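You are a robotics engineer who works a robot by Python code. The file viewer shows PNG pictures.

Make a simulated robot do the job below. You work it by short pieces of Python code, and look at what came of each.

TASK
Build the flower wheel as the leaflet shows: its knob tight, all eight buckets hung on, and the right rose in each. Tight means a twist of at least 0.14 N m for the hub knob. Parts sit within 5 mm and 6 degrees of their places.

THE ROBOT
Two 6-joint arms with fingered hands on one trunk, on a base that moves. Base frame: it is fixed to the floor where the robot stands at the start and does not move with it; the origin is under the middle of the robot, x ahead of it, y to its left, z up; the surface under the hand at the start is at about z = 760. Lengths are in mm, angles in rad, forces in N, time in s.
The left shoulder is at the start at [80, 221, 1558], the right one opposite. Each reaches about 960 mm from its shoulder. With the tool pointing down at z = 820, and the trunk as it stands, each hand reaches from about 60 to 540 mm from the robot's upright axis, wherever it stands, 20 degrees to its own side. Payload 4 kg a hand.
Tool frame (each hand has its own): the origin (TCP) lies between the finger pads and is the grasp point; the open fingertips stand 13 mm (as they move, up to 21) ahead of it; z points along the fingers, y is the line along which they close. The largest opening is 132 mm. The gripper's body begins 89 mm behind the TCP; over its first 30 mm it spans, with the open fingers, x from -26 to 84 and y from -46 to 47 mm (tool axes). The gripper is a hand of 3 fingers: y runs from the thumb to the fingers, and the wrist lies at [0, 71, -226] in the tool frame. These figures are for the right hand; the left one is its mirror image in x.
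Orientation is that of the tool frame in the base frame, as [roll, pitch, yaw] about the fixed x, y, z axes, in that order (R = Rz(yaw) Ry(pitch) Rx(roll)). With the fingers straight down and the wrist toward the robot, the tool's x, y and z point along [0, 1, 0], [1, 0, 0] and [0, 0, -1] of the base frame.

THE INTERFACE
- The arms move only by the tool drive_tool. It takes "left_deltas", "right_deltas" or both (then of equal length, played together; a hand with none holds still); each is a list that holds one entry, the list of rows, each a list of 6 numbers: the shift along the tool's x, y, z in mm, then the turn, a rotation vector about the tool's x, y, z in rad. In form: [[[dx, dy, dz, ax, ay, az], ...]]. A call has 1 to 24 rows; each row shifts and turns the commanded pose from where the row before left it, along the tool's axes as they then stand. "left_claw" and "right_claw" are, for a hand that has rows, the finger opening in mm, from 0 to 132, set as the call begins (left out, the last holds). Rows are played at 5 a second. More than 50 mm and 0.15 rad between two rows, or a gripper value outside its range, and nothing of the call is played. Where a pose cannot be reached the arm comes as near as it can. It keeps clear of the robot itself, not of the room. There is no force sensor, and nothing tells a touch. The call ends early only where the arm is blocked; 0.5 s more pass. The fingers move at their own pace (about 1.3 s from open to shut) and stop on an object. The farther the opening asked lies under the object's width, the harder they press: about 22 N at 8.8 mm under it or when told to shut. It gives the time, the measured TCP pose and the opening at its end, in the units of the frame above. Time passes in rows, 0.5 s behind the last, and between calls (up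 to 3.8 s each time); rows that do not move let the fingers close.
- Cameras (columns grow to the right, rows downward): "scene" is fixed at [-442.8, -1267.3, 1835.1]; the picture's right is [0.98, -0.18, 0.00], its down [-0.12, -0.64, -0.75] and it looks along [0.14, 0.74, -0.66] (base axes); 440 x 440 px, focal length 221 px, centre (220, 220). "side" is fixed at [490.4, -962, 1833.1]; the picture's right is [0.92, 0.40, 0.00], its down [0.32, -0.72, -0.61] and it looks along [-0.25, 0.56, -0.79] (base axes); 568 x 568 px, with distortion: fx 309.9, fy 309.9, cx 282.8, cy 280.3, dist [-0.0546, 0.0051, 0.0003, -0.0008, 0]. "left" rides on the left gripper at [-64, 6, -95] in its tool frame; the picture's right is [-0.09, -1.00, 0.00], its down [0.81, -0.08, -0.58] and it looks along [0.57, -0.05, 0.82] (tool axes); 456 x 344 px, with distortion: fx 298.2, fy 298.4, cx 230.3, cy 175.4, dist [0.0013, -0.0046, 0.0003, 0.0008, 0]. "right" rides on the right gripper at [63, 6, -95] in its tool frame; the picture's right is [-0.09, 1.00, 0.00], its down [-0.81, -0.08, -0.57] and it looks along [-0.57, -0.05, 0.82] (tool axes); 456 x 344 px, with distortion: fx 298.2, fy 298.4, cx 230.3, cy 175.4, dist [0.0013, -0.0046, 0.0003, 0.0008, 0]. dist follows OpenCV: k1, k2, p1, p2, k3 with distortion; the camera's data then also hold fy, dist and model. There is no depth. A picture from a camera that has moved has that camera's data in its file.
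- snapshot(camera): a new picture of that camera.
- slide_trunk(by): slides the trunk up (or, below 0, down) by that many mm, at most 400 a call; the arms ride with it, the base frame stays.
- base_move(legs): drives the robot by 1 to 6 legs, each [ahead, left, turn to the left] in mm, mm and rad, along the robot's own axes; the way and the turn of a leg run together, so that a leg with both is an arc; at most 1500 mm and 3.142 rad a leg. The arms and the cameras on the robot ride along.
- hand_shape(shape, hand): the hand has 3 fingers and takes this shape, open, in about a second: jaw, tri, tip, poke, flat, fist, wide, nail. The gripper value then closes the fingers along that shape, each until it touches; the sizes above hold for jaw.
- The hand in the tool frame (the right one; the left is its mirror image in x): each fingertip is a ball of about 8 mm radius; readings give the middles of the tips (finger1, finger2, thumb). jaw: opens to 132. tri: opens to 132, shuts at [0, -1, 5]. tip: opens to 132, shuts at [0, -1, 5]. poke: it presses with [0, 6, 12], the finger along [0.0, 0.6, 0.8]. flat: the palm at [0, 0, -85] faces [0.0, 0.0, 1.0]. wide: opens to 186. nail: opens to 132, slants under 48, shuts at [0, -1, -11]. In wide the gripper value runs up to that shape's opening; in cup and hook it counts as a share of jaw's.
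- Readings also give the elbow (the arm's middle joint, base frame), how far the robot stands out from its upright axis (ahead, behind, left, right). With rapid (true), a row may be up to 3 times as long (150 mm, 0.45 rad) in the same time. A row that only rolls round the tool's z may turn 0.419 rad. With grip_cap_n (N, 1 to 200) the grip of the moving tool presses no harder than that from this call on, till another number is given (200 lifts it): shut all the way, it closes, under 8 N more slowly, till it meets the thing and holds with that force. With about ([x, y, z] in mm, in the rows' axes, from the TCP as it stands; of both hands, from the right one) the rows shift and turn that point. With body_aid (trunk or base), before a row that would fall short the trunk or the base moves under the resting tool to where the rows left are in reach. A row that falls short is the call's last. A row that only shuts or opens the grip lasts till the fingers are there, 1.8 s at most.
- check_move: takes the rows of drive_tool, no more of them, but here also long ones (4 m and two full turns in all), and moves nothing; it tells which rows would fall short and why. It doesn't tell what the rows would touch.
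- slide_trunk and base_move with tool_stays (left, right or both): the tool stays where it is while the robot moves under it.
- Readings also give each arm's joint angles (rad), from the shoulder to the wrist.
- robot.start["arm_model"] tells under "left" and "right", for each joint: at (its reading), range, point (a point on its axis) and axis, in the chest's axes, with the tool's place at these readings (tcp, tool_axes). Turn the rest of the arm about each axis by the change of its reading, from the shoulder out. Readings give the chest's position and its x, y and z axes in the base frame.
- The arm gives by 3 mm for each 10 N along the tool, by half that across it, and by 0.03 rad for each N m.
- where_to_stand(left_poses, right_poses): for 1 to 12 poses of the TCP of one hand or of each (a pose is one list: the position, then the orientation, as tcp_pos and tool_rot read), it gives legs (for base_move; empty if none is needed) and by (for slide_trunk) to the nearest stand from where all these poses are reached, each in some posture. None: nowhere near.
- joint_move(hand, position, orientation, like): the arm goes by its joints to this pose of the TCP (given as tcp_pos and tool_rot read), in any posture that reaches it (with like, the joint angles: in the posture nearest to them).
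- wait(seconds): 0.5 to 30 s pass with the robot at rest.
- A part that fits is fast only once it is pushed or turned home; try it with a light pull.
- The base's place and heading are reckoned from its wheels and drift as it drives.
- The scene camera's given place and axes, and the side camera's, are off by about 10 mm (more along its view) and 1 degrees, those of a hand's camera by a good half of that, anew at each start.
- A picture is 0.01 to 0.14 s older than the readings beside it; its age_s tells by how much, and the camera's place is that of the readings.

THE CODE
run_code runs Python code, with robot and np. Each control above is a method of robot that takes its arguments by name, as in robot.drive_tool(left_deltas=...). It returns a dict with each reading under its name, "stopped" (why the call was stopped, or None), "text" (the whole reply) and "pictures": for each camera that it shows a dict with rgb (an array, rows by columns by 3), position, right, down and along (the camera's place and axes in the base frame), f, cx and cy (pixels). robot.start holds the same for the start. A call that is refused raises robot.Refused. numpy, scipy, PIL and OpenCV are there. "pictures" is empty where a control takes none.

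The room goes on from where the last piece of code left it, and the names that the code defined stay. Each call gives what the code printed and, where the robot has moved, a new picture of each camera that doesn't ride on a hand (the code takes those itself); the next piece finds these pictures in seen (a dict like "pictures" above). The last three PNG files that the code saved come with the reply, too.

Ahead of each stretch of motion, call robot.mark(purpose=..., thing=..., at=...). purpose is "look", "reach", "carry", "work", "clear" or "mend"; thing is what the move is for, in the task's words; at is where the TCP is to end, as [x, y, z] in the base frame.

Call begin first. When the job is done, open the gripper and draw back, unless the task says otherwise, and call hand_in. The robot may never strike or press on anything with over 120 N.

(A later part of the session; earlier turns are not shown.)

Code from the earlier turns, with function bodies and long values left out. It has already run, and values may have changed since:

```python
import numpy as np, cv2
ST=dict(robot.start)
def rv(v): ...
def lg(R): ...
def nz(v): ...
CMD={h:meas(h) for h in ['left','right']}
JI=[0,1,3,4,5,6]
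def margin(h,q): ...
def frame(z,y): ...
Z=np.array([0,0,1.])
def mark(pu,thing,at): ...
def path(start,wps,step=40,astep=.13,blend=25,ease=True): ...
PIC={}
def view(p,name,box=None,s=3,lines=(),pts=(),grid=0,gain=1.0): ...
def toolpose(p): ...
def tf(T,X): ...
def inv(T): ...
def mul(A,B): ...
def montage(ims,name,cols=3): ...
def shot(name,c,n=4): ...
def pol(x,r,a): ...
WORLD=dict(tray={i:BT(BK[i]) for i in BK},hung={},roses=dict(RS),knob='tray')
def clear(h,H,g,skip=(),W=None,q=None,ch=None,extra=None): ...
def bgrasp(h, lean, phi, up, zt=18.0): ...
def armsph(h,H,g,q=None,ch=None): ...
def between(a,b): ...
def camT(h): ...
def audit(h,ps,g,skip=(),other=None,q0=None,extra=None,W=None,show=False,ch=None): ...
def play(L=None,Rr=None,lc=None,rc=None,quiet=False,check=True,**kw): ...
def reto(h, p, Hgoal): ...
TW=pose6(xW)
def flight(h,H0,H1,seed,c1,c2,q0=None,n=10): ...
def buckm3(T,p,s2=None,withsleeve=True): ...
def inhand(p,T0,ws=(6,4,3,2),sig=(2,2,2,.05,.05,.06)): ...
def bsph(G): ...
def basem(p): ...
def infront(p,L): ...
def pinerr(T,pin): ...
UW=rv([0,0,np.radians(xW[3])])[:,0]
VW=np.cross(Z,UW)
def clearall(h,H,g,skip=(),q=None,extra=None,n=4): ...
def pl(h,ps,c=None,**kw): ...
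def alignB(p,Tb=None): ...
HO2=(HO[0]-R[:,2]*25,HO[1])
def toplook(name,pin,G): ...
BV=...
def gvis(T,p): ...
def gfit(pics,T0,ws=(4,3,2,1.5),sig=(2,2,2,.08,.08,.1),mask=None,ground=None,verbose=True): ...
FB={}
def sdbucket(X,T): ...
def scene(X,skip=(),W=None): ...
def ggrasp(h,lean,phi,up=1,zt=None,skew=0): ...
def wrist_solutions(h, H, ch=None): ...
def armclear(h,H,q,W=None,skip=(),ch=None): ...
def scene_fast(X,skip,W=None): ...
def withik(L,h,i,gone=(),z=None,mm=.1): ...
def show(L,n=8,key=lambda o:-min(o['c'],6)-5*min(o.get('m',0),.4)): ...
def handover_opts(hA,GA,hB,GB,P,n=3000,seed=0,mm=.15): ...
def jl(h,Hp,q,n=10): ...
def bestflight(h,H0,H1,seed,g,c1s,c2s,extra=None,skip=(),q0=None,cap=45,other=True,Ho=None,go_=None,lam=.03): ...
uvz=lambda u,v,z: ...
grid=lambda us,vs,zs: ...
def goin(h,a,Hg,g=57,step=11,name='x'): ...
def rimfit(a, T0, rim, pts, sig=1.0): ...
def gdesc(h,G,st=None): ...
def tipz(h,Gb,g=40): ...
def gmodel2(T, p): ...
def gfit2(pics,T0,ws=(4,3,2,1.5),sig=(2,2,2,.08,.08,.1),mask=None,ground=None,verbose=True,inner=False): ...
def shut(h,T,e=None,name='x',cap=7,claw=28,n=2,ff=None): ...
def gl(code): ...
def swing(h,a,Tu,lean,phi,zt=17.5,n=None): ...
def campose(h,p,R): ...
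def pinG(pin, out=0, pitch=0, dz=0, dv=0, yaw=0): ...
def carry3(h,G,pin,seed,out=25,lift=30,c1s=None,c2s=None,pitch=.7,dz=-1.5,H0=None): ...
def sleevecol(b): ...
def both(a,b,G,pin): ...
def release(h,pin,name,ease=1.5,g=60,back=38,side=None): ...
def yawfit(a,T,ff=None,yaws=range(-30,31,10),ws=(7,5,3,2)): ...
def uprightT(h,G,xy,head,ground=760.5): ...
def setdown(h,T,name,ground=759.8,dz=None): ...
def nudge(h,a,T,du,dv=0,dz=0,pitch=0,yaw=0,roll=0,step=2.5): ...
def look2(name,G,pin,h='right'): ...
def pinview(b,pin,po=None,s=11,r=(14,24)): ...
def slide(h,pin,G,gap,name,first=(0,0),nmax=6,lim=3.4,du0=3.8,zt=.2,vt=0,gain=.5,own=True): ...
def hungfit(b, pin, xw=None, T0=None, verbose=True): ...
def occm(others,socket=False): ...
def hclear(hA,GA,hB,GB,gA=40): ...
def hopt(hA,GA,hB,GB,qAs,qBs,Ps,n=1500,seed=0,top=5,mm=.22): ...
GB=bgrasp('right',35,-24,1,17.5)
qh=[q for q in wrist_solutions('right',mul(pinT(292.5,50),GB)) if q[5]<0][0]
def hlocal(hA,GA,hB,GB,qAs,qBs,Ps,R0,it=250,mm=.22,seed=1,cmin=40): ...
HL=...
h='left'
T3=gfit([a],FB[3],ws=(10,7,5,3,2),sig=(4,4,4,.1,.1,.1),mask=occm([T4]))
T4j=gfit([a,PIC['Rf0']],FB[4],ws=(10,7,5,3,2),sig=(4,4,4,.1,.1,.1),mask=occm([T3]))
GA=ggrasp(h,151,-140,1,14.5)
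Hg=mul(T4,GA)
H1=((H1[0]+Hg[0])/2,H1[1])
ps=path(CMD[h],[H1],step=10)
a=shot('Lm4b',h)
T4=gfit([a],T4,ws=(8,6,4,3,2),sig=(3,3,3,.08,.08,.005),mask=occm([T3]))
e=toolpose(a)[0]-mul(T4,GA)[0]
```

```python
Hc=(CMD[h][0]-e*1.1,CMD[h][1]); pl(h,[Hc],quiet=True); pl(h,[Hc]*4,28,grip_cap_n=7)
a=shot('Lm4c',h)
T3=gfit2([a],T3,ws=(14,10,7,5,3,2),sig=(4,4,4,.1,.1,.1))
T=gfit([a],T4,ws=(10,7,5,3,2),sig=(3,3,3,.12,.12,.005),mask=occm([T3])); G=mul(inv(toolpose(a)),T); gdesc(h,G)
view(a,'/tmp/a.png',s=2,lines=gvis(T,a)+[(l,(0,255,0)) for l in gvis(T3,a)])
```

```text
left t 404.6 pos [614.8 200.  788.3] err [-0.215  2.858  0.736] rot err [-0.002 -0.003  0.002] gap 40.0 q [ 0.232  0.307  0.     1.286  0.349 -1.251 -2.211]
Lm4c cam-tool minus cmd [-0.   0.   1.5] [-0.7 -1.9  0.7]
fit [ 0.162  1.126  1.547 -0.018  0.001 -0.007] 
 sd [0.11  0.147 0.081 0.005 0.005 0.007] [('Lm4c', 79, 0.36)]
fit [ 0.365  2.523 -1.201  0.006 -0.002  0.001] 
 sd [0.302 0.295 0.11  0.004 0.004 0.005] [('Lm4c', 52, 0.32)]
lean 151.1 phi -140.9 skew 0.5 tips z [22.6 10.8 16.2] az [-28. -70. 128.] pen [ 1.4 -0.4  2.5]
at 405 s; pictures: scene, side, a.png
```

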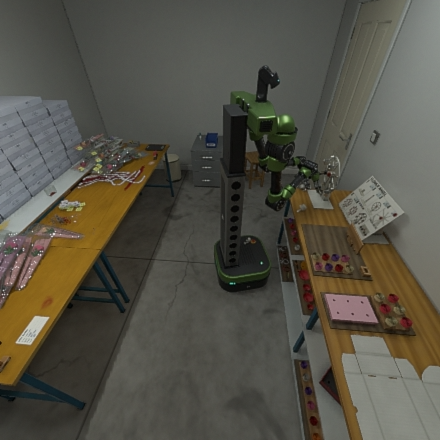

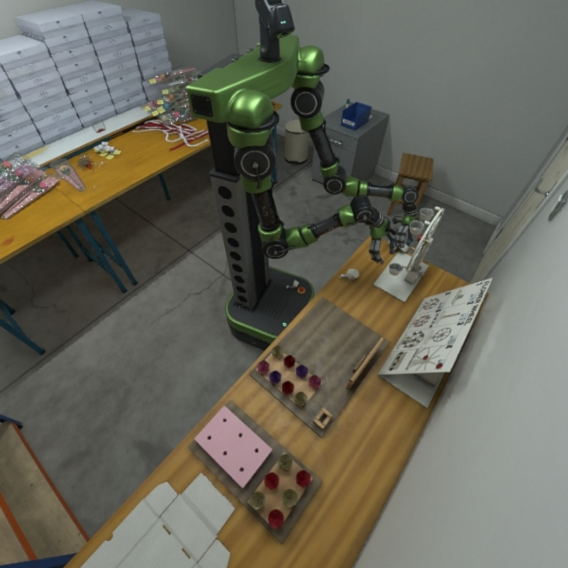

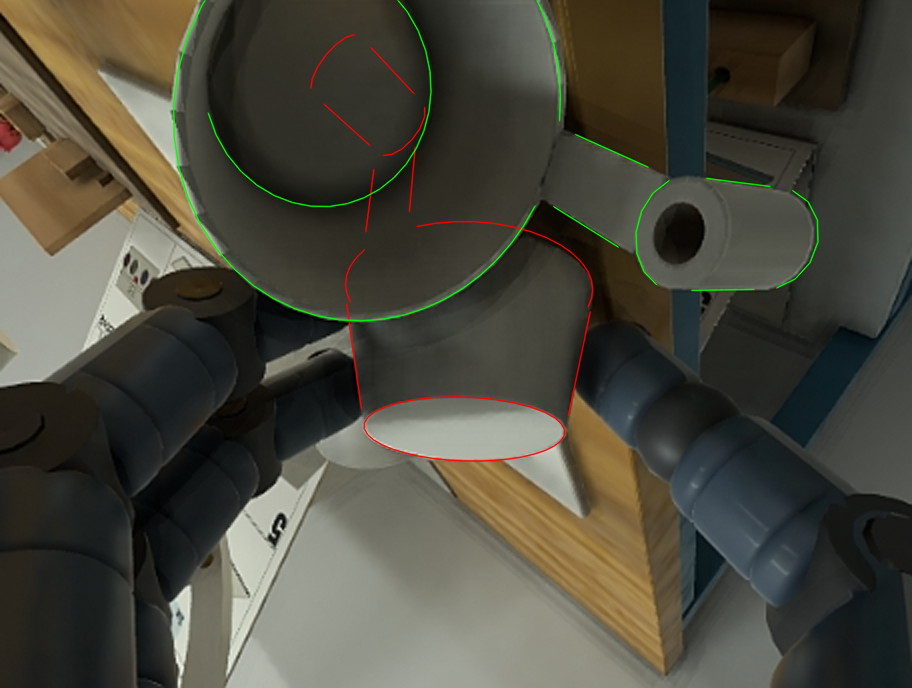

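```python
WORLD['tray'].pop(4); FB[3]=WORLD['tray'][3]=T3; H0=CMD[h]
wps=[(H0[0]+uvz(*d),H0[1]) for d in ((8,1,6),(17,1,15),(20,0,32))]
ps=path(H0,wps[:2],step=3.5,blend=3,ease=False)+path(wps[1],wps[2:],step=6,ease=False)
for H in ps:
    Tn=mul((H[0]+toolpose(a)[0]-H0[0],toolpose(a)[1]),G); X=tf(Tn,BV); print(round(sdbucket(X,T3).min(),1),round(scene(X)['plate'].min(),1),clearall(h,H,40,n=1),end='; ')
mark('mend','bucket',ps[-1][0]); pl(h,ps)
a=shot('Lm4d',h); T=gfit([a],mul(toolpose(a),G),ws=(6,4,3,2),sig=(3,3,3,.12,.12,.15),mask=occm([T3])); G=mul(inv(toolpose(a)),T); gdesc(h,G)
view(a,'/tmp/a.png',s=2,lines=gvis(T,a)+[(l,(0,255,0)) for l in gvis(T3,a)])
s=shot('S14','side',6); view(s,'/tmp/b.png',(370,205,430,275),s=10)
```

```text
2.4 7.1 [('table', 2.4, [-0.0, -28.0, 4.0])]; 3.6 8.6 [('table', 4.2, [-0.0, -28.0, 4.0])]; 3.1 10.3 [('table', 6.1, [-0.0, -28.0, 4.0])]; 2.7 12.2 [('table', 8.1, [-0.0, -28.0, 4.0])]; 2.3 12.7 [('table', 10.2, [-0.0, -28.0, 4.0])]; 2.0 11.8 [('table', 12.3, [-0.0, -28.0, 4.0])]; 1.7 11.5 [('table', 14.5, [-0.0, -28.0, 4.0])]; 2.5 15.6 [('table', 19.9, [-0.0, -28.0, 4.0])]; 5.0 20.5 [('table', 25.3, [-0.0, -28.0, 4.0])]; 8.7 25.8 [('table', 30.9, [-0.0, -28.0, 4.0])]; left t 407.0 pos [633.6 192.  819.4] err [-0.681  0.227 -0.164] rot err [-0.004 -0.001 -0.004] gap 37.7 q [ 0.213  0.353  0.     1.307  0.339 -1.312 -2.169]
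Lm4d cam-tool minus cmd [-1.7 -2.4  1.3] [-3.8 -2.7 -3. ]
fit [ 1.218 -2.305 -0.316 -0.007 -0.007 -0.069] 
 sd [0.099 0.153 0.082 0.004 0.003 0.007] [('Lm4d', 81, 0.24)]
lean 151.1 phi -136.0 skew -0.1 tips z [21.3  9.4 14.8] az [-20. -62. 127.] pen [0.4 0.5 2.8]
at 407 s; pictures: scene, side, a.png, b.png
```

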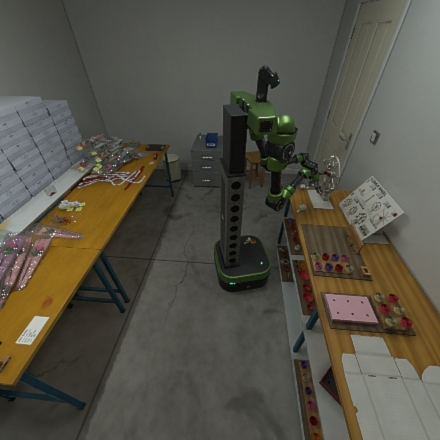

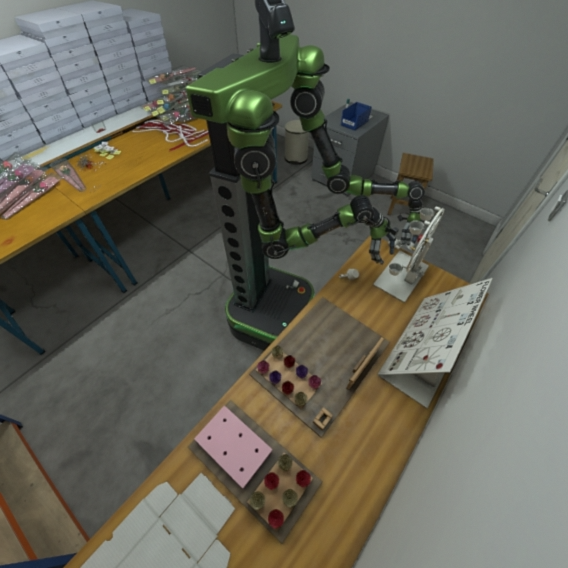

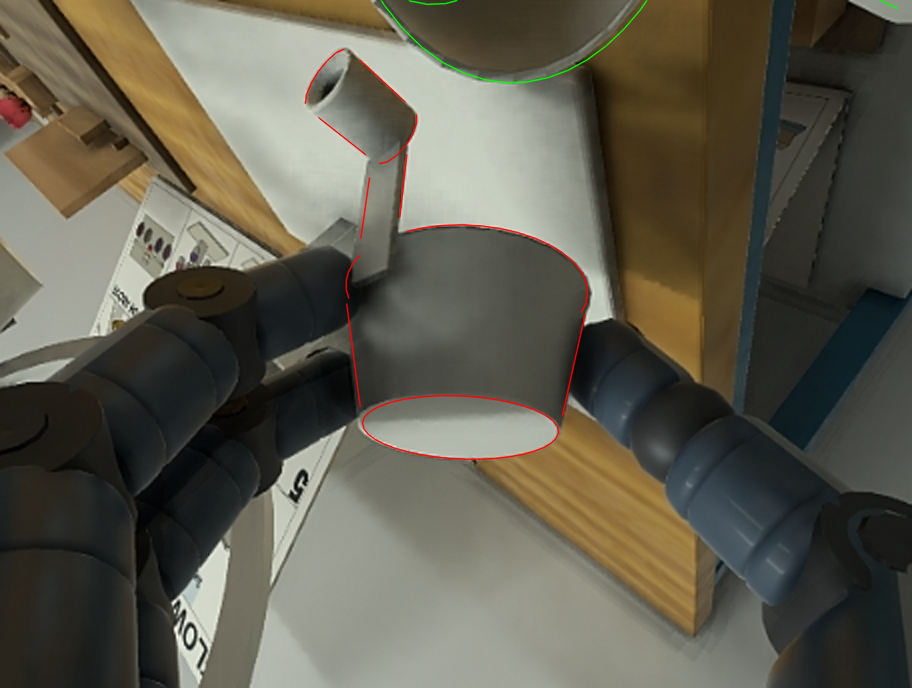

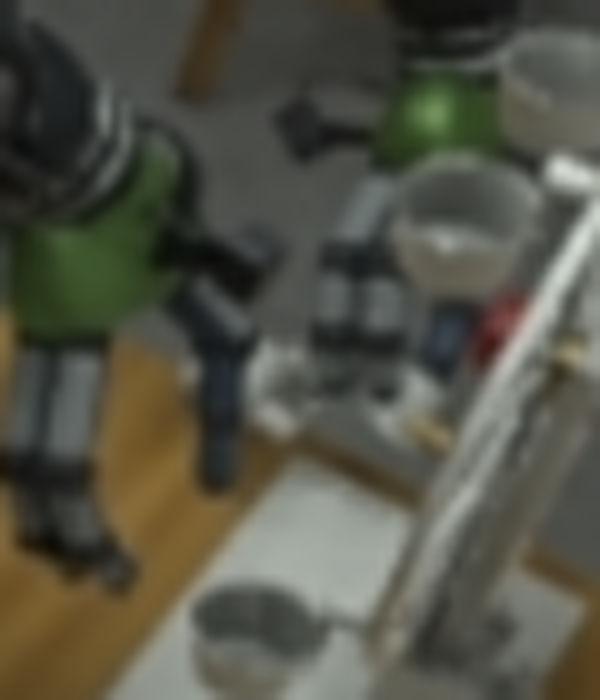

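```python
GAm=inv(G); GB=bgrasp('right',35,-24,1,17.5); print(hclear('left',GAm,'right',GB,38.5))
qpk=np.array(ST['left_joint angles']); qobs=np.array([0.621,0.173,0.0,1.702,1.962,-1.391,1.576])
HL=hlocal('left',GAm,'right',GB,[qpk,qobs],[np.array(ST['right_joint angles']),qh],[(475,50,950)],HL[1][1][1],it=200)
_,Th,qa,qb,_=HL[0]; HA=mul(Th,GAm); HB=mul(Th,GB); HBp=(HB[0]-HB[1][:,2]*55,HB[1]); XB=bsph(G)
H0=CMD['left']; H1=(H0[0]+Z*25-UW*3,H0[1])
c1,c2=bestflight('left',H1,HA,qa,40,grid((-30,0),(-30,0),(60,100)),grid((0,30),(40,80),(0,30)),extra=XB,Ho=HBp,go_=58)
pa=path(H0,[H1]+flight('left',H1,HA,qa,c1,c2),step=30,astep=.142,blend=10)
c1,c2=bestflight('right',CMD['right'],HBp,qb,58,grid((-40,),(-40,),(0,)),[-HB[1][:,2]*40],Ho=HA,go_=40)
pb=path(CMD['right'],flight('right',CMD['right'],HBp,qb,c1,c2),step=30,astep=.12,blend=10)
print(len(pa),len(pb)); Qb=audit('right',pb+[pb[-1]]*(len(pa)-len(pb)),58,other=pa); Qa=audit('left',pa,40,extra=XB,other=pb,show=True)
```

```text
(np.float64(5.9), np.float64(10.5), np.float64(10.3))
8.46 0 (475, 50, 950) [ 0.61 -0.79  0.12] [ 0.64  0.4  -0.66] [ 0.14  0.03  1.31  2.32 -1.78  1.32] [-0.13  0.12  1.8   1.24 -1.3   2.75]
[(array([  0.,   0., 100.]), array([30., 80., 30.]), np.float64(42.1), 270, np.float64(0.23)), (array([  0.,   0., 100.]), array([-0., 80., 30.]), np.float64(40.9), 272, np.float64(0.23))]
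[(array([-40., -40.,   0.]), array([ 18., -26.,  25.]), np.float64(52.1), 122, np.float64(0.19))]
34 14
right n 34 ikerr 0.000 margin 0.19 step 0.10 clear 33 h337.5 @0 hands 37 elbow 98 q [-0.03  0.17  1.83  1.27 -1.41  2.81]
0 [632. 192. 837.] [ 0.21  0.36  1.35  0.33 -1.36 -2.15] 22 b3 190 229
1 [631. 193. 850.] [ 0.23  0.34  1.39  0.37 -1.39 -2.07] 37 b3 197 225
2 [630. 192. 858.] [ 0.25  0.32  1.41  0.42 -1.4  -1.97] 45 b3 203 220
3 [629. 192. 866.] [ 0.27  0.3   1.43  0.48 -1.41 -1.87] 50 b3 206 214
4 [628. 190. 874.] [ 0.29  0.27  1.44  0.54 -1.42 -1.77] 53 b3 204 207
5 [626. 189. 882.] [ 0.31  0.25  1.46  0.6  -1.44 -1.67] 51 b3 201 200
6 [623. 188. 889.] [ 0.32  0.22  1.48  0.66 -1.45 -1.57] 48 b3 198 192
7 [621. 185. 896.] [ 0.33  0.2   1.5   0.72 -1.46 -1.46] 45 b3 192 184
8 [617. 182. 903.] [ 0.33  0.17  1.52  0.78 -1.47 -1.36] 41 b3 184 175
9 [613. 180. 909.] [ 0.34  0.14  1.53  0.84 -1.48 -1.25] 40 b3 177 166
10 [609. 177. 915.] [ 0.34  0.11  1.55  0.91 -1.5  -1.14] 43 b3 169 156
11 [604. 174. 921.] [ 0.34  0.09  1.57  0.97 -1.51 -1.03] 46 wheel 162 147
12 [599. 170. 927.] [ 0.34  0.06  1.59  1.03 -1.52 -0.91] 49 wheel 154 138
13 [594. 166. 932.] [ 0.33  0.03  1.62  1.1  -1.54 -0.8 ] 53 wheel 148 129
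14 [588. 162. 936.] [ 0.33  0.01  1.64  1.17 -1.55 -0.69] 58 wheel 138 121
15 [582. 157. 941.] [ 0.32 -0.02  1.66  1.23 -1.56 -0.57] 64 wheel 126 113
16 [575. 152. 945.] [ 0.32 -0.04  1.67  1.3  -1.58 -0.45] 65 h112.5 114 107
17 [569. 147. 948.] [ 0.31 -0.06  1.69  1.37 -1.59 -0.34] 64 h112.5 102 100
18 [562. 141. 952.] [ 0.3  -0.07  1.7   1.44 -1.6  -0.22] 64 h112.5 90 95
19 [555. 136. 954.] [ 0.3  -0.09  1.71  1.51 -1.62 -0.1 ] 64 h112.5 80 91
20 [548. 130. 955.] [ 0.29 -0.1   1.71  1.57 -1.63  0.01] 67 h112.5 72 88
21 [541. 124. 956.] [ 0.28 -0.1   1.71  1.64 -1.64  0.13] 70 h112.5 65 85
22 [534. 118. 958.] [ 0.28 -0.11  1.71  1.71 -1.66  0.25] 72 h112.5 57 84
23 [528. 111. 961.] [ 0.27 -0.11  1.71  1.77 -1.67  0.36] 74 h112.5 49 84
24 [522. 105. 961.] [ 0.26 -0.1   1.69  1.84 -1.68  0.48] 79 h112.5 45 85
25 [515.  99. 960.] [ 0.26 -0.1   1.67  1.9  -1.7   0.58] 85 knob 42 86
26 [508.  93. 960.] [ 0.25 -0.09  1.64  1.96 -1.71  0.69] 86 knob 39 89
27 [502.  87. 959.] [ 0.24 -0.08  1.6   2.02 -1.72  0.8 ] 87 knob 38 92
28 [497.  81. 958.] [ 0.22 -0.06  1.56  2.08 -1.73  0.9 ] 89 knob 37 97
29 [492.  75. 957.] [ 0.21 -0.05  1.51  2.14 -1.75  1.  ] 94 knob 37 102
30 [487.  69. 955.] [ 0.19 -0.03  1.46  2.2  -1.76  1.1 ] 82 table 38 108
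31 [482.  64. 953.] [ 0.17 -0.    1.4   2.25 -1.77  1.19] 69 table 38 114
32 [478.  58. 951.] [ 0.15  0.02  1.33  2.3  -1.78  1.28] 54 table 38 121
33 [477.  56. 950.] [ 0.14  0.03  1.31  2.32 -1.78  1.32] 48 table 38 124
left n 34 ikerr 0.000 margin 0.23 step 0.12 clear 22 b3 @0 hands 37 elbow 84 q [ 0.14  0.03  1.31  2.32 -1.78  1.32]
at 407 s; pictures: none, as the robot has not moved
```

```python
mark('mend','bucket',HA[0])
pb2=[CMD['right']]*(len(pa)-len(pb))+pb
Qb=audit('right',pb2,58,other=pa)
play(L=pa,Rr=pb,rc=58)
b=shot('Lm4e','left'); T=gfit([b],mul(toolpose(b),G),ws=(6,4,3,2),sig=(3,3,3,.12,.12,.15)); G=mul(inv(toolpose(b)),T); gdesc('left',G); GL=G
a=shot('Rm4e','right'); Tr=gfit2([a],T,ws=(10,7,5,3,2),sig=(4,4,4,.08,.08,.1)); print(tf(Tr,(0,0,18))-tf(T,(0,0,18)),np.degrees(lg(Tr[1]@T[1].T)))
montage([view(a,None,s=1.8,lines=gvis(Tr,a)),view(b,None,s=1.8,lines=gvis(T,b))],'/tmp/m.png',2)
```

```text
right n 34 ikerr 0.000 margin 0.19 step 0.10 clear 32 h337.5 @0 hands 38 elbow 98 q [-0.03  0.17  1.83  1.27 -1.41  2.81]
left t 414.9 pos [476.4  55.5 951.4] err [-0.449 -0.669  1.437] rot err [-0.002 -0.004  0.002] gap 38.1 q [ 0.141  0.023  0.     1.319  2.327 -1.785  1.316]
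right t 414.9 pos [490.7   6.3 989.1] err [-2.881  1.503  1.636] rot err [-0.002  0.    -0.003] gap 58.4 q [-0.04   0.159  0.     1.857  1.258 -1.41   2.822]
Lm4e cam-tool minus cmd [-1.4 -2.8  0.6] [ 1.  -2.6  4.5]
fit [ 0.026 -0.151  0.582  0.025 -0.003  0.013] 
 sd [0.089 0.188 0.094 0.004 0.003 0.008] [('Lm4e', 83, 0.42)]
lean 152.3 phi -138.5 skew 0.8 tips z [21.2  9.5 14.1] az [-22. -62. 126.] pen [1.2 1.4 3.2]
Rm4e cam-tool minus cmd [-0.3 -0.6  1.6] [ 0.7 -0.4 -0.9]
fit [ 2.475  1.389 -0.014 -0.029 -0.004 -0.002] 
 sd [0.142 0.238 0.137 0.005 0.008 0.006] [('Rm4e', 90, 0.29)]
[ 2.475  1.389 -0.014] [-1.257 -0.715  0.884]
at 415 s; pictures: scene, side, m.png
```

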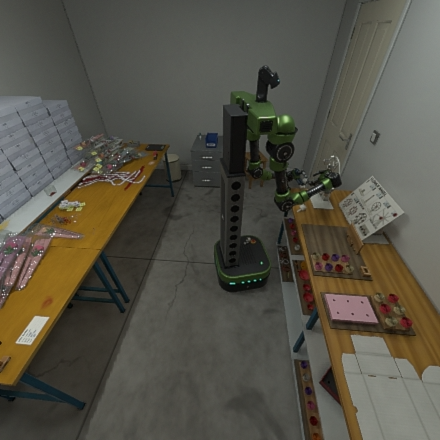

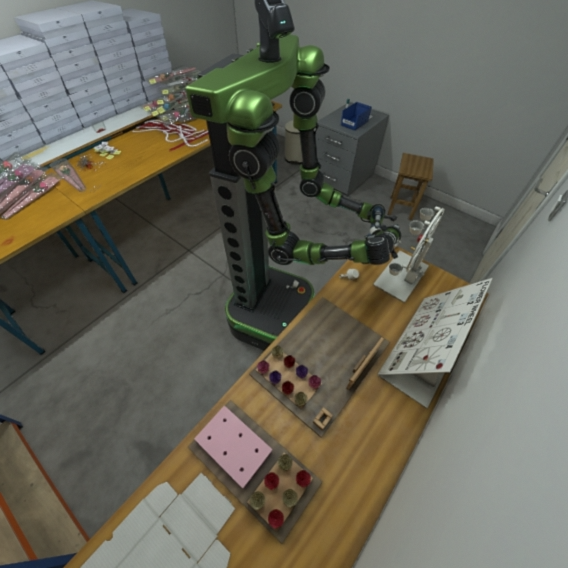

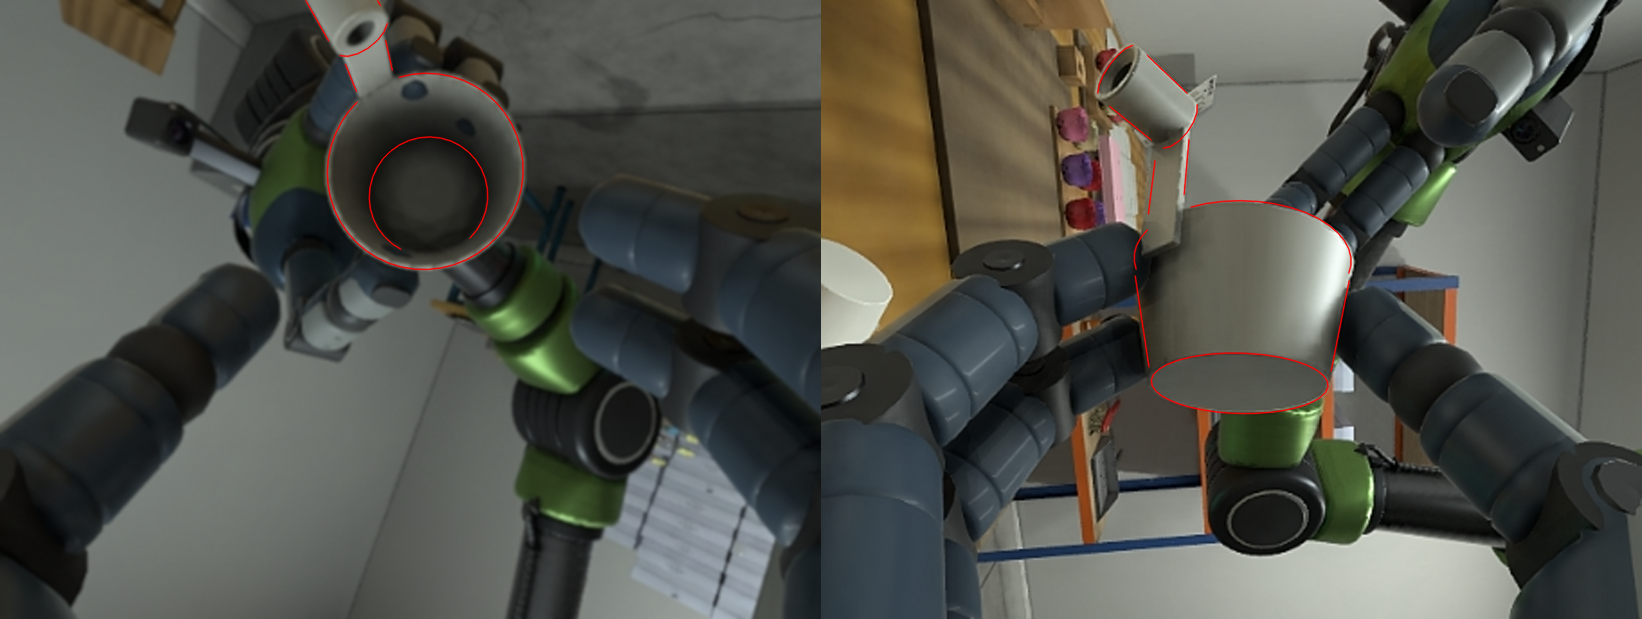

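```python
h='right'; Hg=mul(Tr,GB); mark('mend','bucket',Hg[0]); print(hclear('left',inv(GL),'right',GB,38.5))
a=goin(h,a,Hg,g=None,step=10,name='Rm4f'); Tr=inhand(a,Tr,ws=(8,6,4,3,2),sig=(3,3,3,.06,.06,.06)); gdesc(h,mul(inv(toolpose(a)),Tr)); e=toolpose(a)[0]-mul(Tr,GB)[0]; print('off',e,e@Hg[1]); print([k for k in ST if 'out of reach' in k and ST[k] not in (None,)][:0])
b=shot('Lm4f','left')
montage([view(a,None,s=1.8,lines=buckm3(Tr,a)),view(b,None,s=1.8)],'/tmp/m.png',2)
```

```text
(np.float64(5.6), np.float64(10.0), np.float64(10.1))
Rm4f cam-tool minus cmd [-2.2 -1.5  1.7] [ 3.8 -0.9 -1.9]
fit [-1.456 -1.185  1.543  0.    -0.001 -0.01 ] 
 sd [0.085 0.112 0.044 0.003 0.003 0.004] [('Rm4f', 116, 0.27)]
lean 34.8 phi -23.2 skew -0.1 tips z [24.2  9.4 17.6] az [ -97. -128.   67.] pen [-5.6 -9.  -7.9]
off [-0.596 -0.047 -0.668] [0.047 0.718 0.535]
[]
Lm4f cam-tool minus cmd [-1.5 -3.   0.8] [ 1.8 -3.   5.4]
at 417 s; pictures: scene, side, m.png
```

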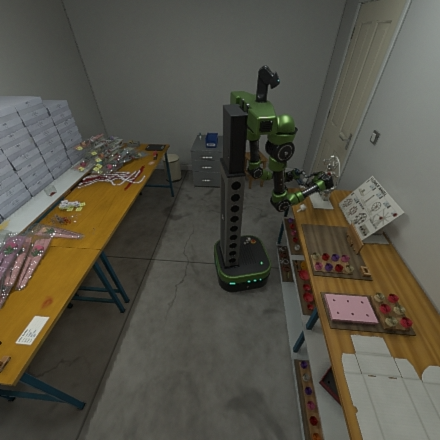

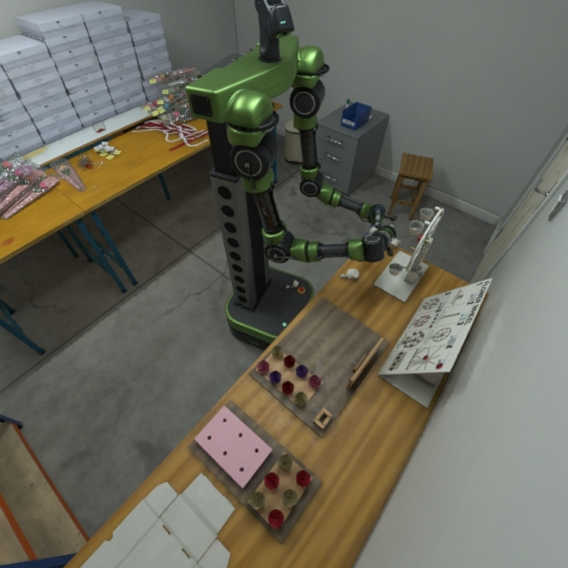

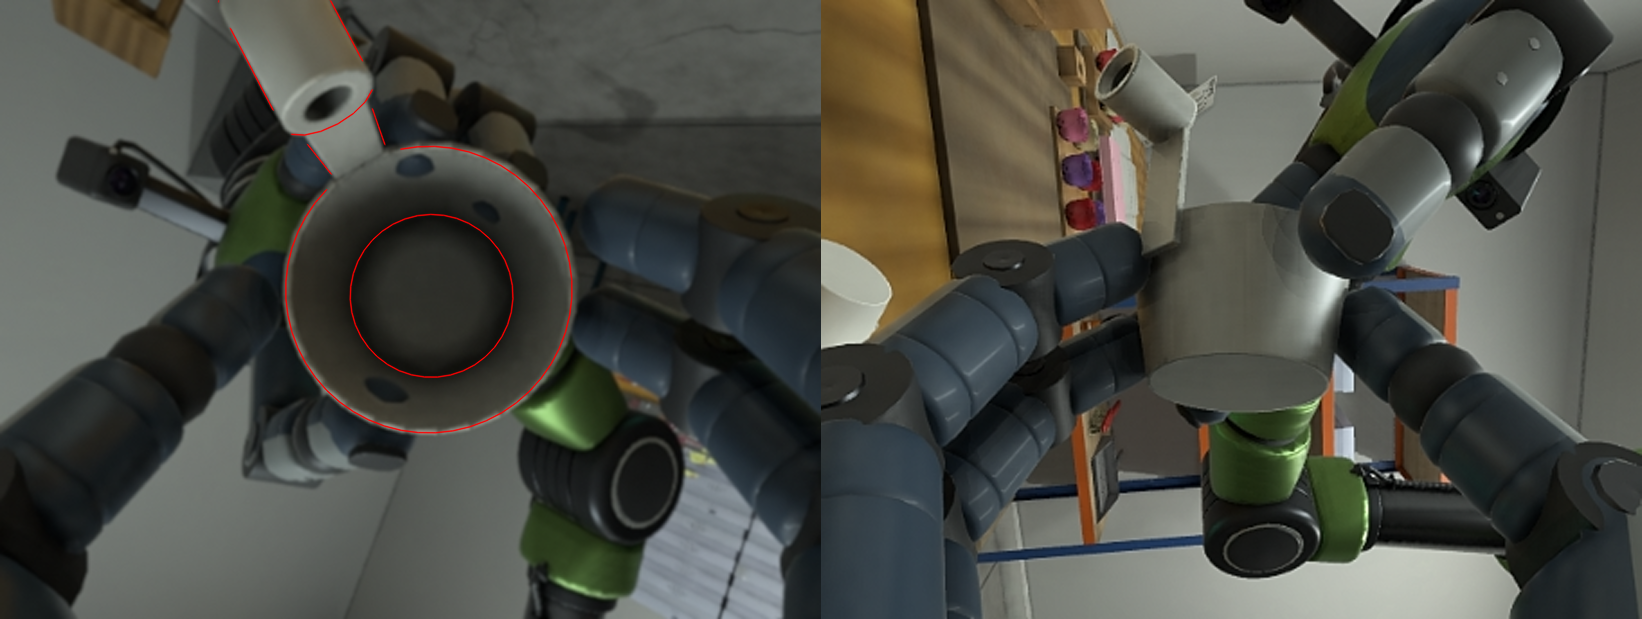

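```python
pl('right',[CMD['right']]*4,28,grip_cap_n=7)
a=shot('Rm4g','right'); T=inhand(a,Tr); G=mul(inv(toolpose(a)),T); gdesc('right',G); print(ST['left_finger_gap'],ST['right_finger_gap'])
view(a,'/tmp/a.png',s=1.6,lines=buckm3(T,a))
print(HO2[0], toolpose(PIC['Lm6u'])[0], PIC['Lm6u']['position'])
```

```text
right t 418.1 pos [477.5  45.2 954.4] err [-2.46   0.901  0.38 ] rot err [ 0.001 -0.001 -0.004] gap 41.1 q [-0.138  0.101  0.     1.819  1.243 -1.29   2.744]
Rm4g cam-tool minus cmd [-2.1 -1.3  1.4] [ 4.  -0.6 -2.6]
fit [-0.046 -0.613  0.408  0.002  0.001  0.008] 
 sd [0.089 0.127 0.046 0.004 0.003 0.005] [('Rm4g', 105, 0.29)]
lean 34.9 phi -23.7 skew -0.1 tips z [21.8  9.5 16.7] az [ -92. -133.   65.] pen [1.2 1.5 1.3]
38.1 41.1
[ 608.489  308.154 1061.953] [ 606.052  306.924 1063.642] [ 585.922  413.692 1095.835]
at 418 s; pictures: scene, side, a.png
```

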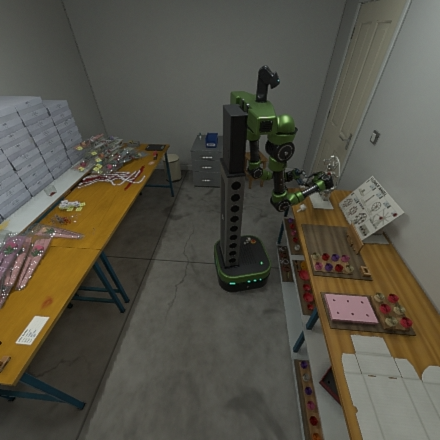

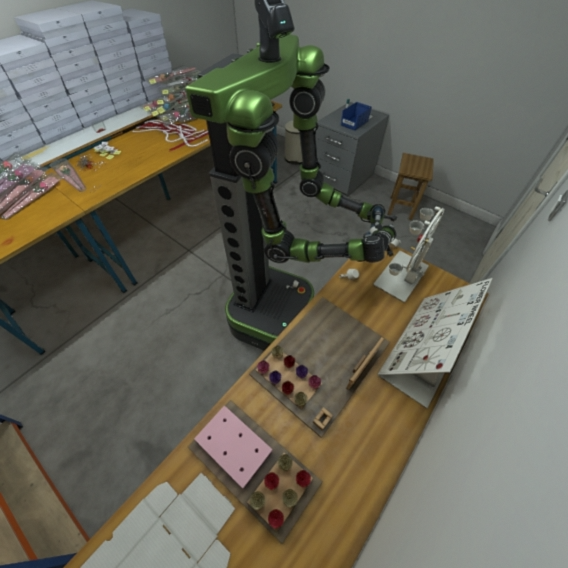

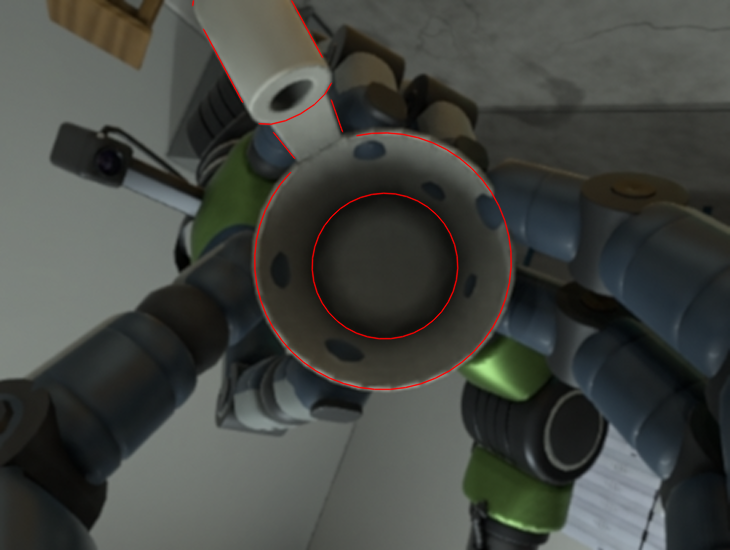

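```python
def obsopts(pin,q0,h='left',betas=(10,14,18),els=(5,12,20),dists=(300,350,400),rolls=range(-180,180,15),aim=.45,n=6,Hh=None,occ=True):
    Pn=tf(TW,pol(-22,129.9,pin)); ctr_=Pn*(1-aim)+(TW[0]-UW*20)*aim; out=[]; sg=1 if h=='left' else -1; oh='right' if h=='left' else 'left'; iC_=inv(camT(h))
    So=None if Hh is None else armsph(oh,Hh,40)
    for be in betas:
        for el in els:
            for d in dists:
                o=Pn+d*((VW*sg*np.cos(np.radians(be))-UW*np.sin(np.radians(be)))*np.cos(np.radians(el))+Z*np.sin(np.radians(el)))
                t=np.linspace(.04,.8,80)[:,None]; vis_=99
                for X in (Pn+UW*16,Pn,Pn-UW*12):
                    Y=X*(1-t)+o*t; sc=scene(Y); vis_=min([vis_]+[v.min() for k,v in sc.items() if k[0]=='h' and k!='holder' or k in ('knob','socket')])
                    if So: vis_=min(vis_,between((Y,np.zeros(80)),So))
                if occ and vis_<5: continue
                for rl in rolls:
                    H=mul((o,frame(nz(ctr_-o),-Z)@rv([0,0,np.radians(rl)])),iC_)
                    for q in wrist_solutions(h,H):
                        if q[5]<-.2 and margin(h,q)>.2 and q[1]>-.3:
                            c=clear(h,H,132,q=q)[0]; bb=999 if So is None else between(armsph(h,H,132,q),So)
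                            if c>35 and bb>50: out.append((np.linalg.norm((q-q0)*[1.5,1.5,0,1.5,1,1,1])+d/300,be,el,d,rl,round(vis_),round(c),round(bb),H,q))
    out.sort(key=lambda o:o[0])
    for o in out[:n]: print(round(o[0],2),o[1:8],o[8][0].round(),o[9][JI].round(2))
    return out
Hh=mul(pinG(292.5,22),inv(G))
OO=obsopts(292.5,np.array(ST['left_joint angles']),Hh=Hh)
print(clearall('right',mul(pinG(292.5,-2),inv(G)),60,n=4))
```

```text
1.6 (18, 12, 300, -90, 13, 45, 93) [624. 173. 930.] [ 0.31  0.19  1.12  2.29 -1.52  1.06]
1.62 (18, 12, 300, -105, 13, 45, 88) [625. 173. 931.] [ 0.32  0.11  1.33  2.17 -1.27  1.36]
1.63 (14, 12, 300, -105, 17, 36, 91) [637. 173. 931.] [ 0.32  0.2   1.22  2.15 -1.35  1.38]
1.68 (18, 20, 300, -75, 18, 44, 91) [625. 163. 952.] [ 0.31  0.23  1.13  2.19 -1.66  0.87]
1.74 (14, 12, 300, -90, 17, 50, 96) [636. 173. 930.] [ 0.32  0.28  1.    2.27 -1.6   1.08]
1.78 (18, 20, 350, -90, 18, 57, 139) [622. 210. 967.] [ 0.41  0.17  1.36  2.09 -1.48  1.24]
[('socket', 14.5, [0.0, -38.0, 4.0]), ('h337.5', 17.1, [12.0, 50.0, -35.0]), ('wheel', 20.6, [0.0, -47.0, -17.0]), ('knob', 28.5, [66.0, -2.0, -103.0])]
at 418 s; pictures: none, as the robot has not moved
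```

```python
OO=obsopts(292.5,np.array(ST['left_joint angles']),Hh=Hh,betas=(15,18),els=(12,16),dists=(350,),aim=.7,n=4)
Ho,qo=OO[0][8],OO[0][9]
HA=CMD['left']; HA1=(HA[0]-HA[1][:,2]*35,HA[1]); XB=bsph(G)
c1,c2=bestflight('left',HA1,Ho,qo,100,grid((-20,0),(40,80),(0,30)),grid((-60,-30),(20,60),(0,)),other=False)
pa=path(HA,[HA1],step=14,ease=False)+path(HA1,flight('left',HA1,Ho,qo,c1,c2),step=32,astep=.13)
HB=CMD['right']; Hs=mul(pinG(292.5,25,1.6,-1.8,.6),inv(G)); H1=(Hs[0]-UW*11,Hs[1]); H2=(Hs[0]-UW*40+Z*1,Hs[1])
c1,c2=bestflight('right',HB,H2,qh,42,[HB[1][:,2]*-30],grid((-40,-70),(0,),(0,30)),extra=XB,other=False)
pb=path(HB,flight('right',HB,H2,qh,c1,c2)+[H1],step=32,astep=.142,blend=14)+[(Hs[0]-UW*d,Hs[1]) for d in (7,4,1.7,0)]
pb=[HB]*3+pb; print(len(pa),len(pb)); n_=max(len(pa),len(pb)); pa+=[pa[-1]]*(n_-len(pa)); pb+=[pb[-1]]*(n_-len(pb))
Qa=audit('left',pa,70,other=pb,show=True); Qb=audit('right',pb,42,other=pa,extra=XB,show=True)
```

```text
1.75 (18, 16, 350, -90, 15, 67, 134) [624. 216. 963.] [ 0.41  0.19  1.23  2.25 -1.51  1.19]
1.83 (15, 16, 350, -90, 18, 60, 137) [635. 216. 963.] [ 0.4   0.26  1.13  2.24 -1.57  1.2 ]
1.83 (18, 12, 350, -90, 13, 63, 135) [623. 222. 948.] [ 0.41  0.22  1.09  2.33 -1.57  1.14]
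1.84 (18, 12, 350, -105, 13, 62, 129) [624. 222. 949.] [ 0.42  0.15  1.3   2.2  -1.33  1.44]
[(array([-0., 40.,  0.]), array([-30.,  20.,   0.]), np.float64(72.2), 209, np.float64(0.17)), (array([-0., 40., 30.]), array([-30.,  20.,   0.]), np.float64(82.3), 211, np.float64(0.17))]
[(array([ 14., -19.,  19.]), array([-40.,   0.,  30.]), np.float64(49.1), 148, np.float64(0.22)), (array([ 14., -19.,  19.]), array([-40.,   0.,   0.]), np.float64(51.0), 150, np.float64(0.22))]
11 20
0 [475.  68. 949.] [ 0.17  0.03  1.3   2.32 -1.81  1.33] 50 table 23 125
1 [473.  79. 948.] [ 0.2   0.04  1.29  2.32 -1.83  1.35] 54 table 26 127
2 [472.  91. 947.] [ 0.23  0.04  1.29  2.32 -1.86  1.37] 58 table 31 129
3 [478. 104. 948.] [ 0.27  0.02  1.32  2.31 -1.82  1.35] 68 table 38 124
4 [496. 128. 949.] [ 0.32  0.02  1.34  2.3  -1.77  1.33] 85 table 58 123
5 [515. 151. 952.] [ 0.37  0.03  1.33  2.29 -1.73  1.31] 85 b3 81 130
6 [537. 172. 954.] [ 0.4   0.06  1.32  2.29 -1.69  1.29] 81 b3 105 140
7 [560. 192. 957.] [ 0.42  0.1   1.29  2.28 -1.65  1.26] 82 b3 126 153
8 [585. 209. 960.] [ 0.43  0.14  1.26  2.27 -1.61  1.24] 84 b3 144 168
9 [613. 219. 962.] [ 0.42  0.18  1.23  2.26 -1.55  1.21] 81 wheel 158 181
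10 [624. 216. 963.] [ 0.41  0.19  1.23  2.25 -1.51  1.19] 73 wheel 153 184
11 [624. 216. 963.] [ 0.41  0.19  1.23  2.25 -1.51  1.19] 73 wheel 146 184
12 [624. 216. 963.] [ 0.41  0.19  1.23  2.25 -1.51  1.19] 73 wheel 141 184
13 [624. 216. 963.] [ 0.41  0.19  1.23  2.25 -1.51  1.19] 73 wheel 139 184
14 [624. 216. 963.] [ 0.41  0.19  1.23  2.25 -1.51  1.19] 73 wheel 132 184
15 [624. 216. 963.] [ 0.41  0.19  1.23  2.25 -1.51  1.19] 73 wheel 129 184
16 [624. 216. 963.] [ 0.41  0.19  1.23  2.25 -1.51  1.19] 73 wheel 128 184
17 [624. 216. 963.] [ 0.41  0.19  1.23  2.25 -1.51  1.19] 73 wheel 127 184
18 [624. 216. 963.] [ 0.41  0.19  1.23  2.25 -1.51  1.19] 73 wheel 127 184
19 [624. 216. 963.] [ 0.41  0.19  1.23  2.25 -1.51  1.19] 73 wheel 126 184
left n 20 ikerr 0.000 margin 0.15 step 0.06 clear 50 table @0 hands 23 elbow 123 q [ 0.41  0.19  1.23  2.25 -1.51  1.19]
0 [480.  44. 954.] [-0.13  0.12  1.8   1.25 -1.3   2.74] 45 h337.5 13 133
1 [480.  44. 954.] [-0.13  0.12  1.8   1.25 -1.3   2.74] 45 h337.5 16 133
2 [480.  44. 954.] [-0.13  0.12  1.8   1.25 -1.3   2.74] 45 h337.5 23 133
3 [481.  42. 956.] [-0.14  0.1   1.86  1.18 -1.28  2.74] 52 h67.5 30 128
4 [483.  37. 955.] [-0.17  0.07  1.94  1.05 -1.26  2.74] 56 h67.5 52 121
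5 [487.  34. 951.] [-0.21  0.05  2.    0.91 -1.23  2.75] 60 h67.5 78 114
6 [491.  31. 941.] [-0.26  0.04  2.04  0.76 -1.21  2.75] 64 h67.5 100 108
7 [496.  29. 928.] [-0.32  0.03  2.05  0.6  -1.18  2.76] 59 h337.5 122 104
8 [502.  27. 912.] [-0.39  0.02  2.03  0.44 -1.15  2.76] 52 h337.5 141 101
9 [509.  26. 894.] [-0.45  0.03  2.    0.28 -1.12  2.76] 48 h337.5 155 99
10 [516.  25. 878.] [-0.51  0.04  1.94  0.13 -1.09  2.77] 48 h337.5 150 97
11 [524.  24. 862.] [-0.57  0.06  1.88 -0.01 -1.06  2.77] 50 h337.5 145 96
12 [533.  22. 849.] [-0.62  0.08  1.81 -0.15 -1.03  2.78] 52 h337.5 142 95
13 [542.  20. 839.] [-0.66  0.1   1.73 -0.29 -1.01  2.78] 49 wheel 140 95
14 [562.  14. 834.] [-0.65  0.14  1.66 -0.32 -0.98  2.75] 29 wheel 130 100
15 [574.  11. 834.] [-0.63  0.15  1.63 -0.3  -0.97  2.73] 17 wheel 127 104
16 [578.  10. 834.] [-0.62  0.16  1.62 -0.3  -0.96  2.72] 13 wheel 126 106
17 [580.   9. 834.] [-0.61  0.17  1.62 -0.29 -0.96  2.72] 10 wheel 125 107
18 [583.   8. 834.] [-0.61  0.17  1.61 -0.29 -0.96  2.71] 7 wheel 125 108
19 [584.   8. 834.] [-0.61  0.17  1.61 -0.29 -0.95  2.71] 6 wheel 125 109
right n 20 ikerr 0.000 margin 0.22 step 0.16 clear 6 wheel @19 hands 13 elbow 95 q [-0.61  0.17  1.61 -0.29 -0.95  2.71]
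at 418 s; pictures: none, as the robot has not moved
```

```python
mark('clear','bucket',pa[2][0]); pl('left',[HA]*2+pa[:3],58,quiet=True)
a=shot('Rm4h','right'); T=inhand(a,mul(toolpose(a),G)); G2=mul(inv(toolpose(a)),T); gdesc('right',G2)
assert np.linalg.norm(G2[0]-G[0])<2.5 and ST['right_finger_gap']>38
mark('carry','bucket',Hs[0]); play(L=pa[3:],Rr=pb[3:],lc=132,rc=28,grip_cap_n=18)
h='right'; a,b,T,G,xf,xb=toplook('m4p',292.5,G2); gdesc(h,G); BREF=b
view(b,'/tmp/b.png',s=2.2)
```

```text
Rm4h cam-tool minus cmd [-2.1 -1.6  1.7] [ 4.  -1.2 -2.6]
fit [-0.072 -0.406  0.153 -0.008 -0.017  0.002] 
 sd [0.083 0.122 0.045 0.004 0.003 0.005] [('Rm4h', 106, 0.24)]
lean 33.9 phi -23.9 skew -0.1 tips z [21.3  9.4 17.8] az [ -92. -133.   65.] pen [1.2 1.7 1.8]
left t 424.3 pos [622.9 217.  965. ] err [-0.755  1.291  2.017] rot err [-0.008 -0.003  0.003] gap 131.9 q [ 0.41   0.18   0.     1.241  2.262 -1.51   1.192]
right t 424.3 pos [582.9   8.4 835.4] err [-1.391  0.407  1.4  ] rot err [ 0.004 -0.    -0.001] gap 39.2 q [-0.613  0.164  0.     1.625 -0.293 -0.963  2.717]
Rm4p cam-tool minus cmd [-1.5 -0.4  1.5] [ 4.5  0.1 -1.3]
fit [-0.467 -0.233 -0.081 -0.008 -0.028  0.019] 
 sd [0.053 0.069 0.126 0.004 0.003 0.006] [('Rm4p', 103, 0.24)]
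raw (array([-28.53,   0.6 ,   1.49]), array([-0.6, -0.9,  1.2]))
by readings (array([-28.71,   1.41,   1.42]), array([-0.7, -0.9,  1.2]))
aligned (array([-28.53,   0.6 ,   1.49]), array([-0.6, -0.9,  1.2]))
fit [ 1.171  0.037  0.174  0.041  0.    -0.157] 
 sd [1.407 1.499 0.952 0.997 0.6   0.532] [('Rm4p', 1, 0.02)]
pin by own cam [1.54 0.03 0.14]
Lm4p cam-tool minus cmd [-1.6 -0.5  0.9] [-7.3 -3.2  3. ]
fit [-1.16  -0.402 -0.507  0.131  0.924 -0.558] 
 sd [0.104 0.167 0.068 0.051 0.049 0.059] [('Lm4p', 298, 0.2)]
pin by observer [ 0.12  1.52 -1.39]
both (array([-28.59,   0.59,   1.45]), array([-0.7, -1. ,  1.1]))
lean 32.2 phi -25.3 skew 0.2 tips z [22.2 10.1 17.5] az [ -90. -136.   63.] pen [3.1 3.1 1.8]
at 424 s; pictures: scene, side, m.png, b.png
```

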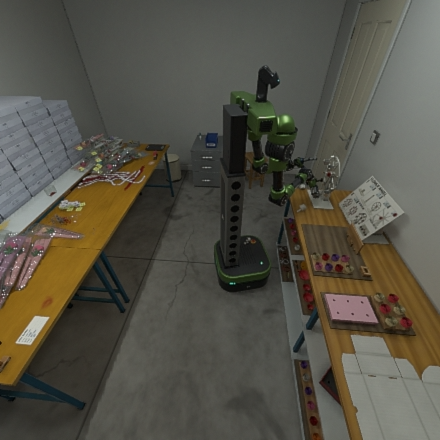

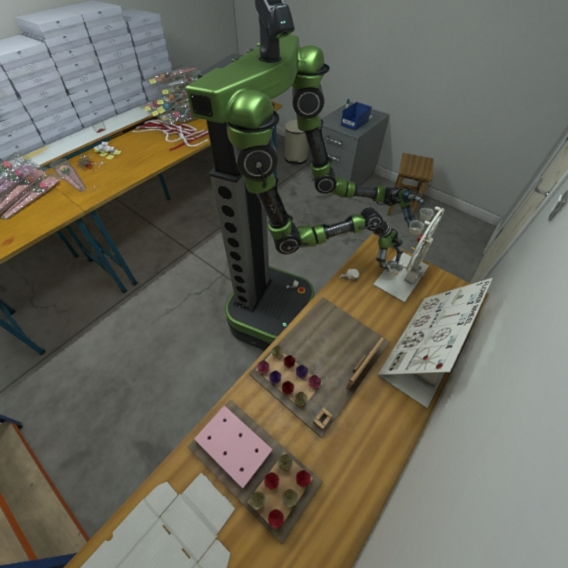

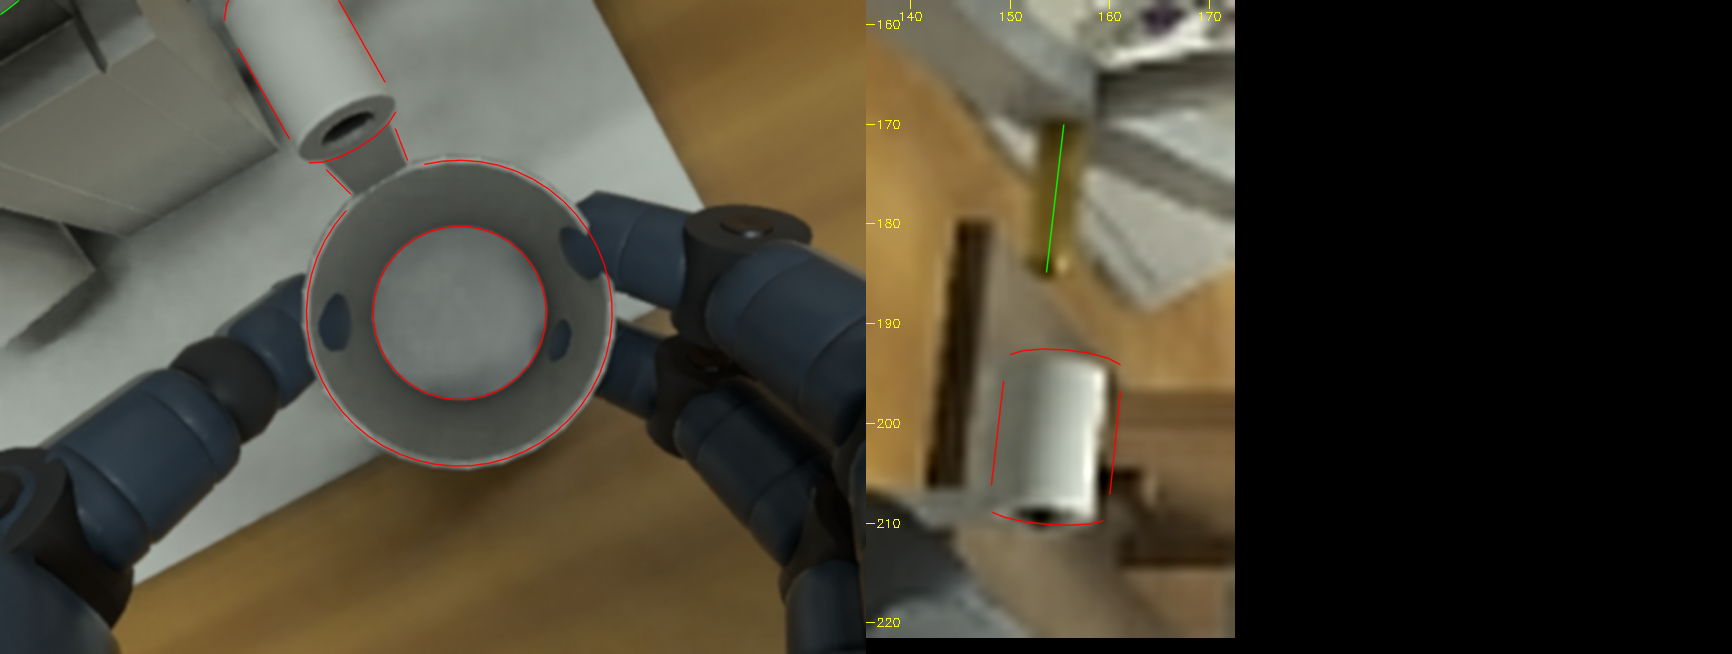

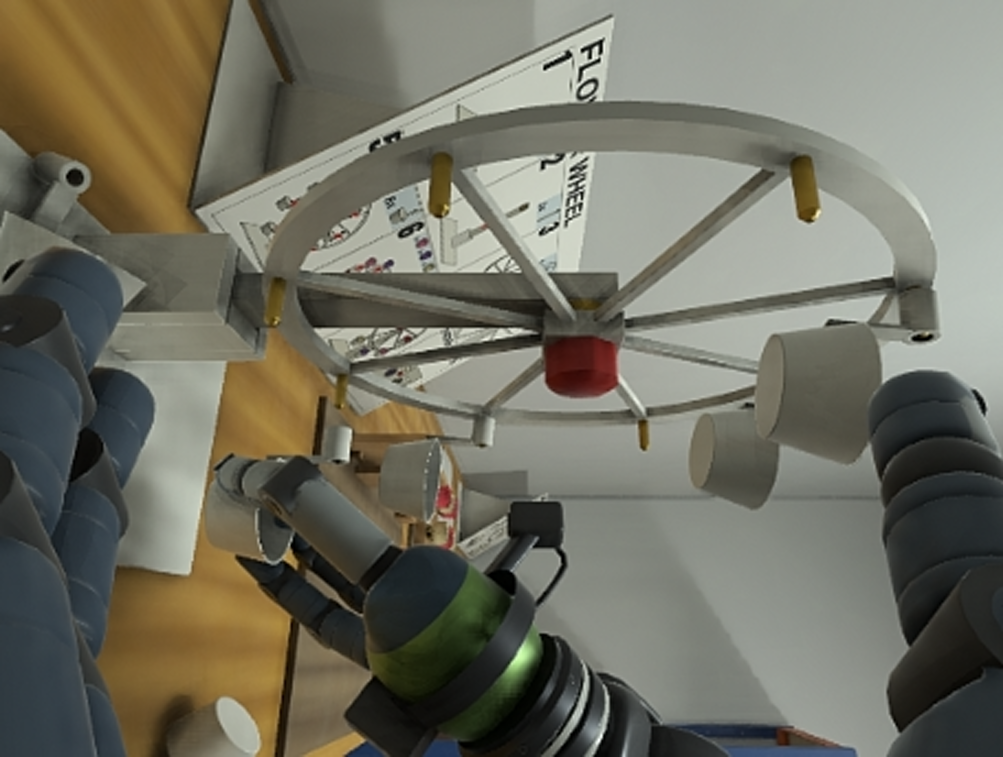

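```python
alignB(a,T); T=mul(toolpose(a),G); print('aligned',pinerr(T,292.5))
view(a,'/tmp/a.png',s=2.2,lines=buckm3(T,a)+[(l,(0,255,0)) for l in infront(a,basem(a))])
```

```text
 align Rm4p [-0.34 -0.85 -0.43] [ 0.5  0.6 -0.3] sd [0.35 0.41 0.31] n 49
aligned (array([-28.68,  -0.31,   1.03]), array([-0.6, -0.9,  1.1]))
at 424 s; pictures: a.png
```

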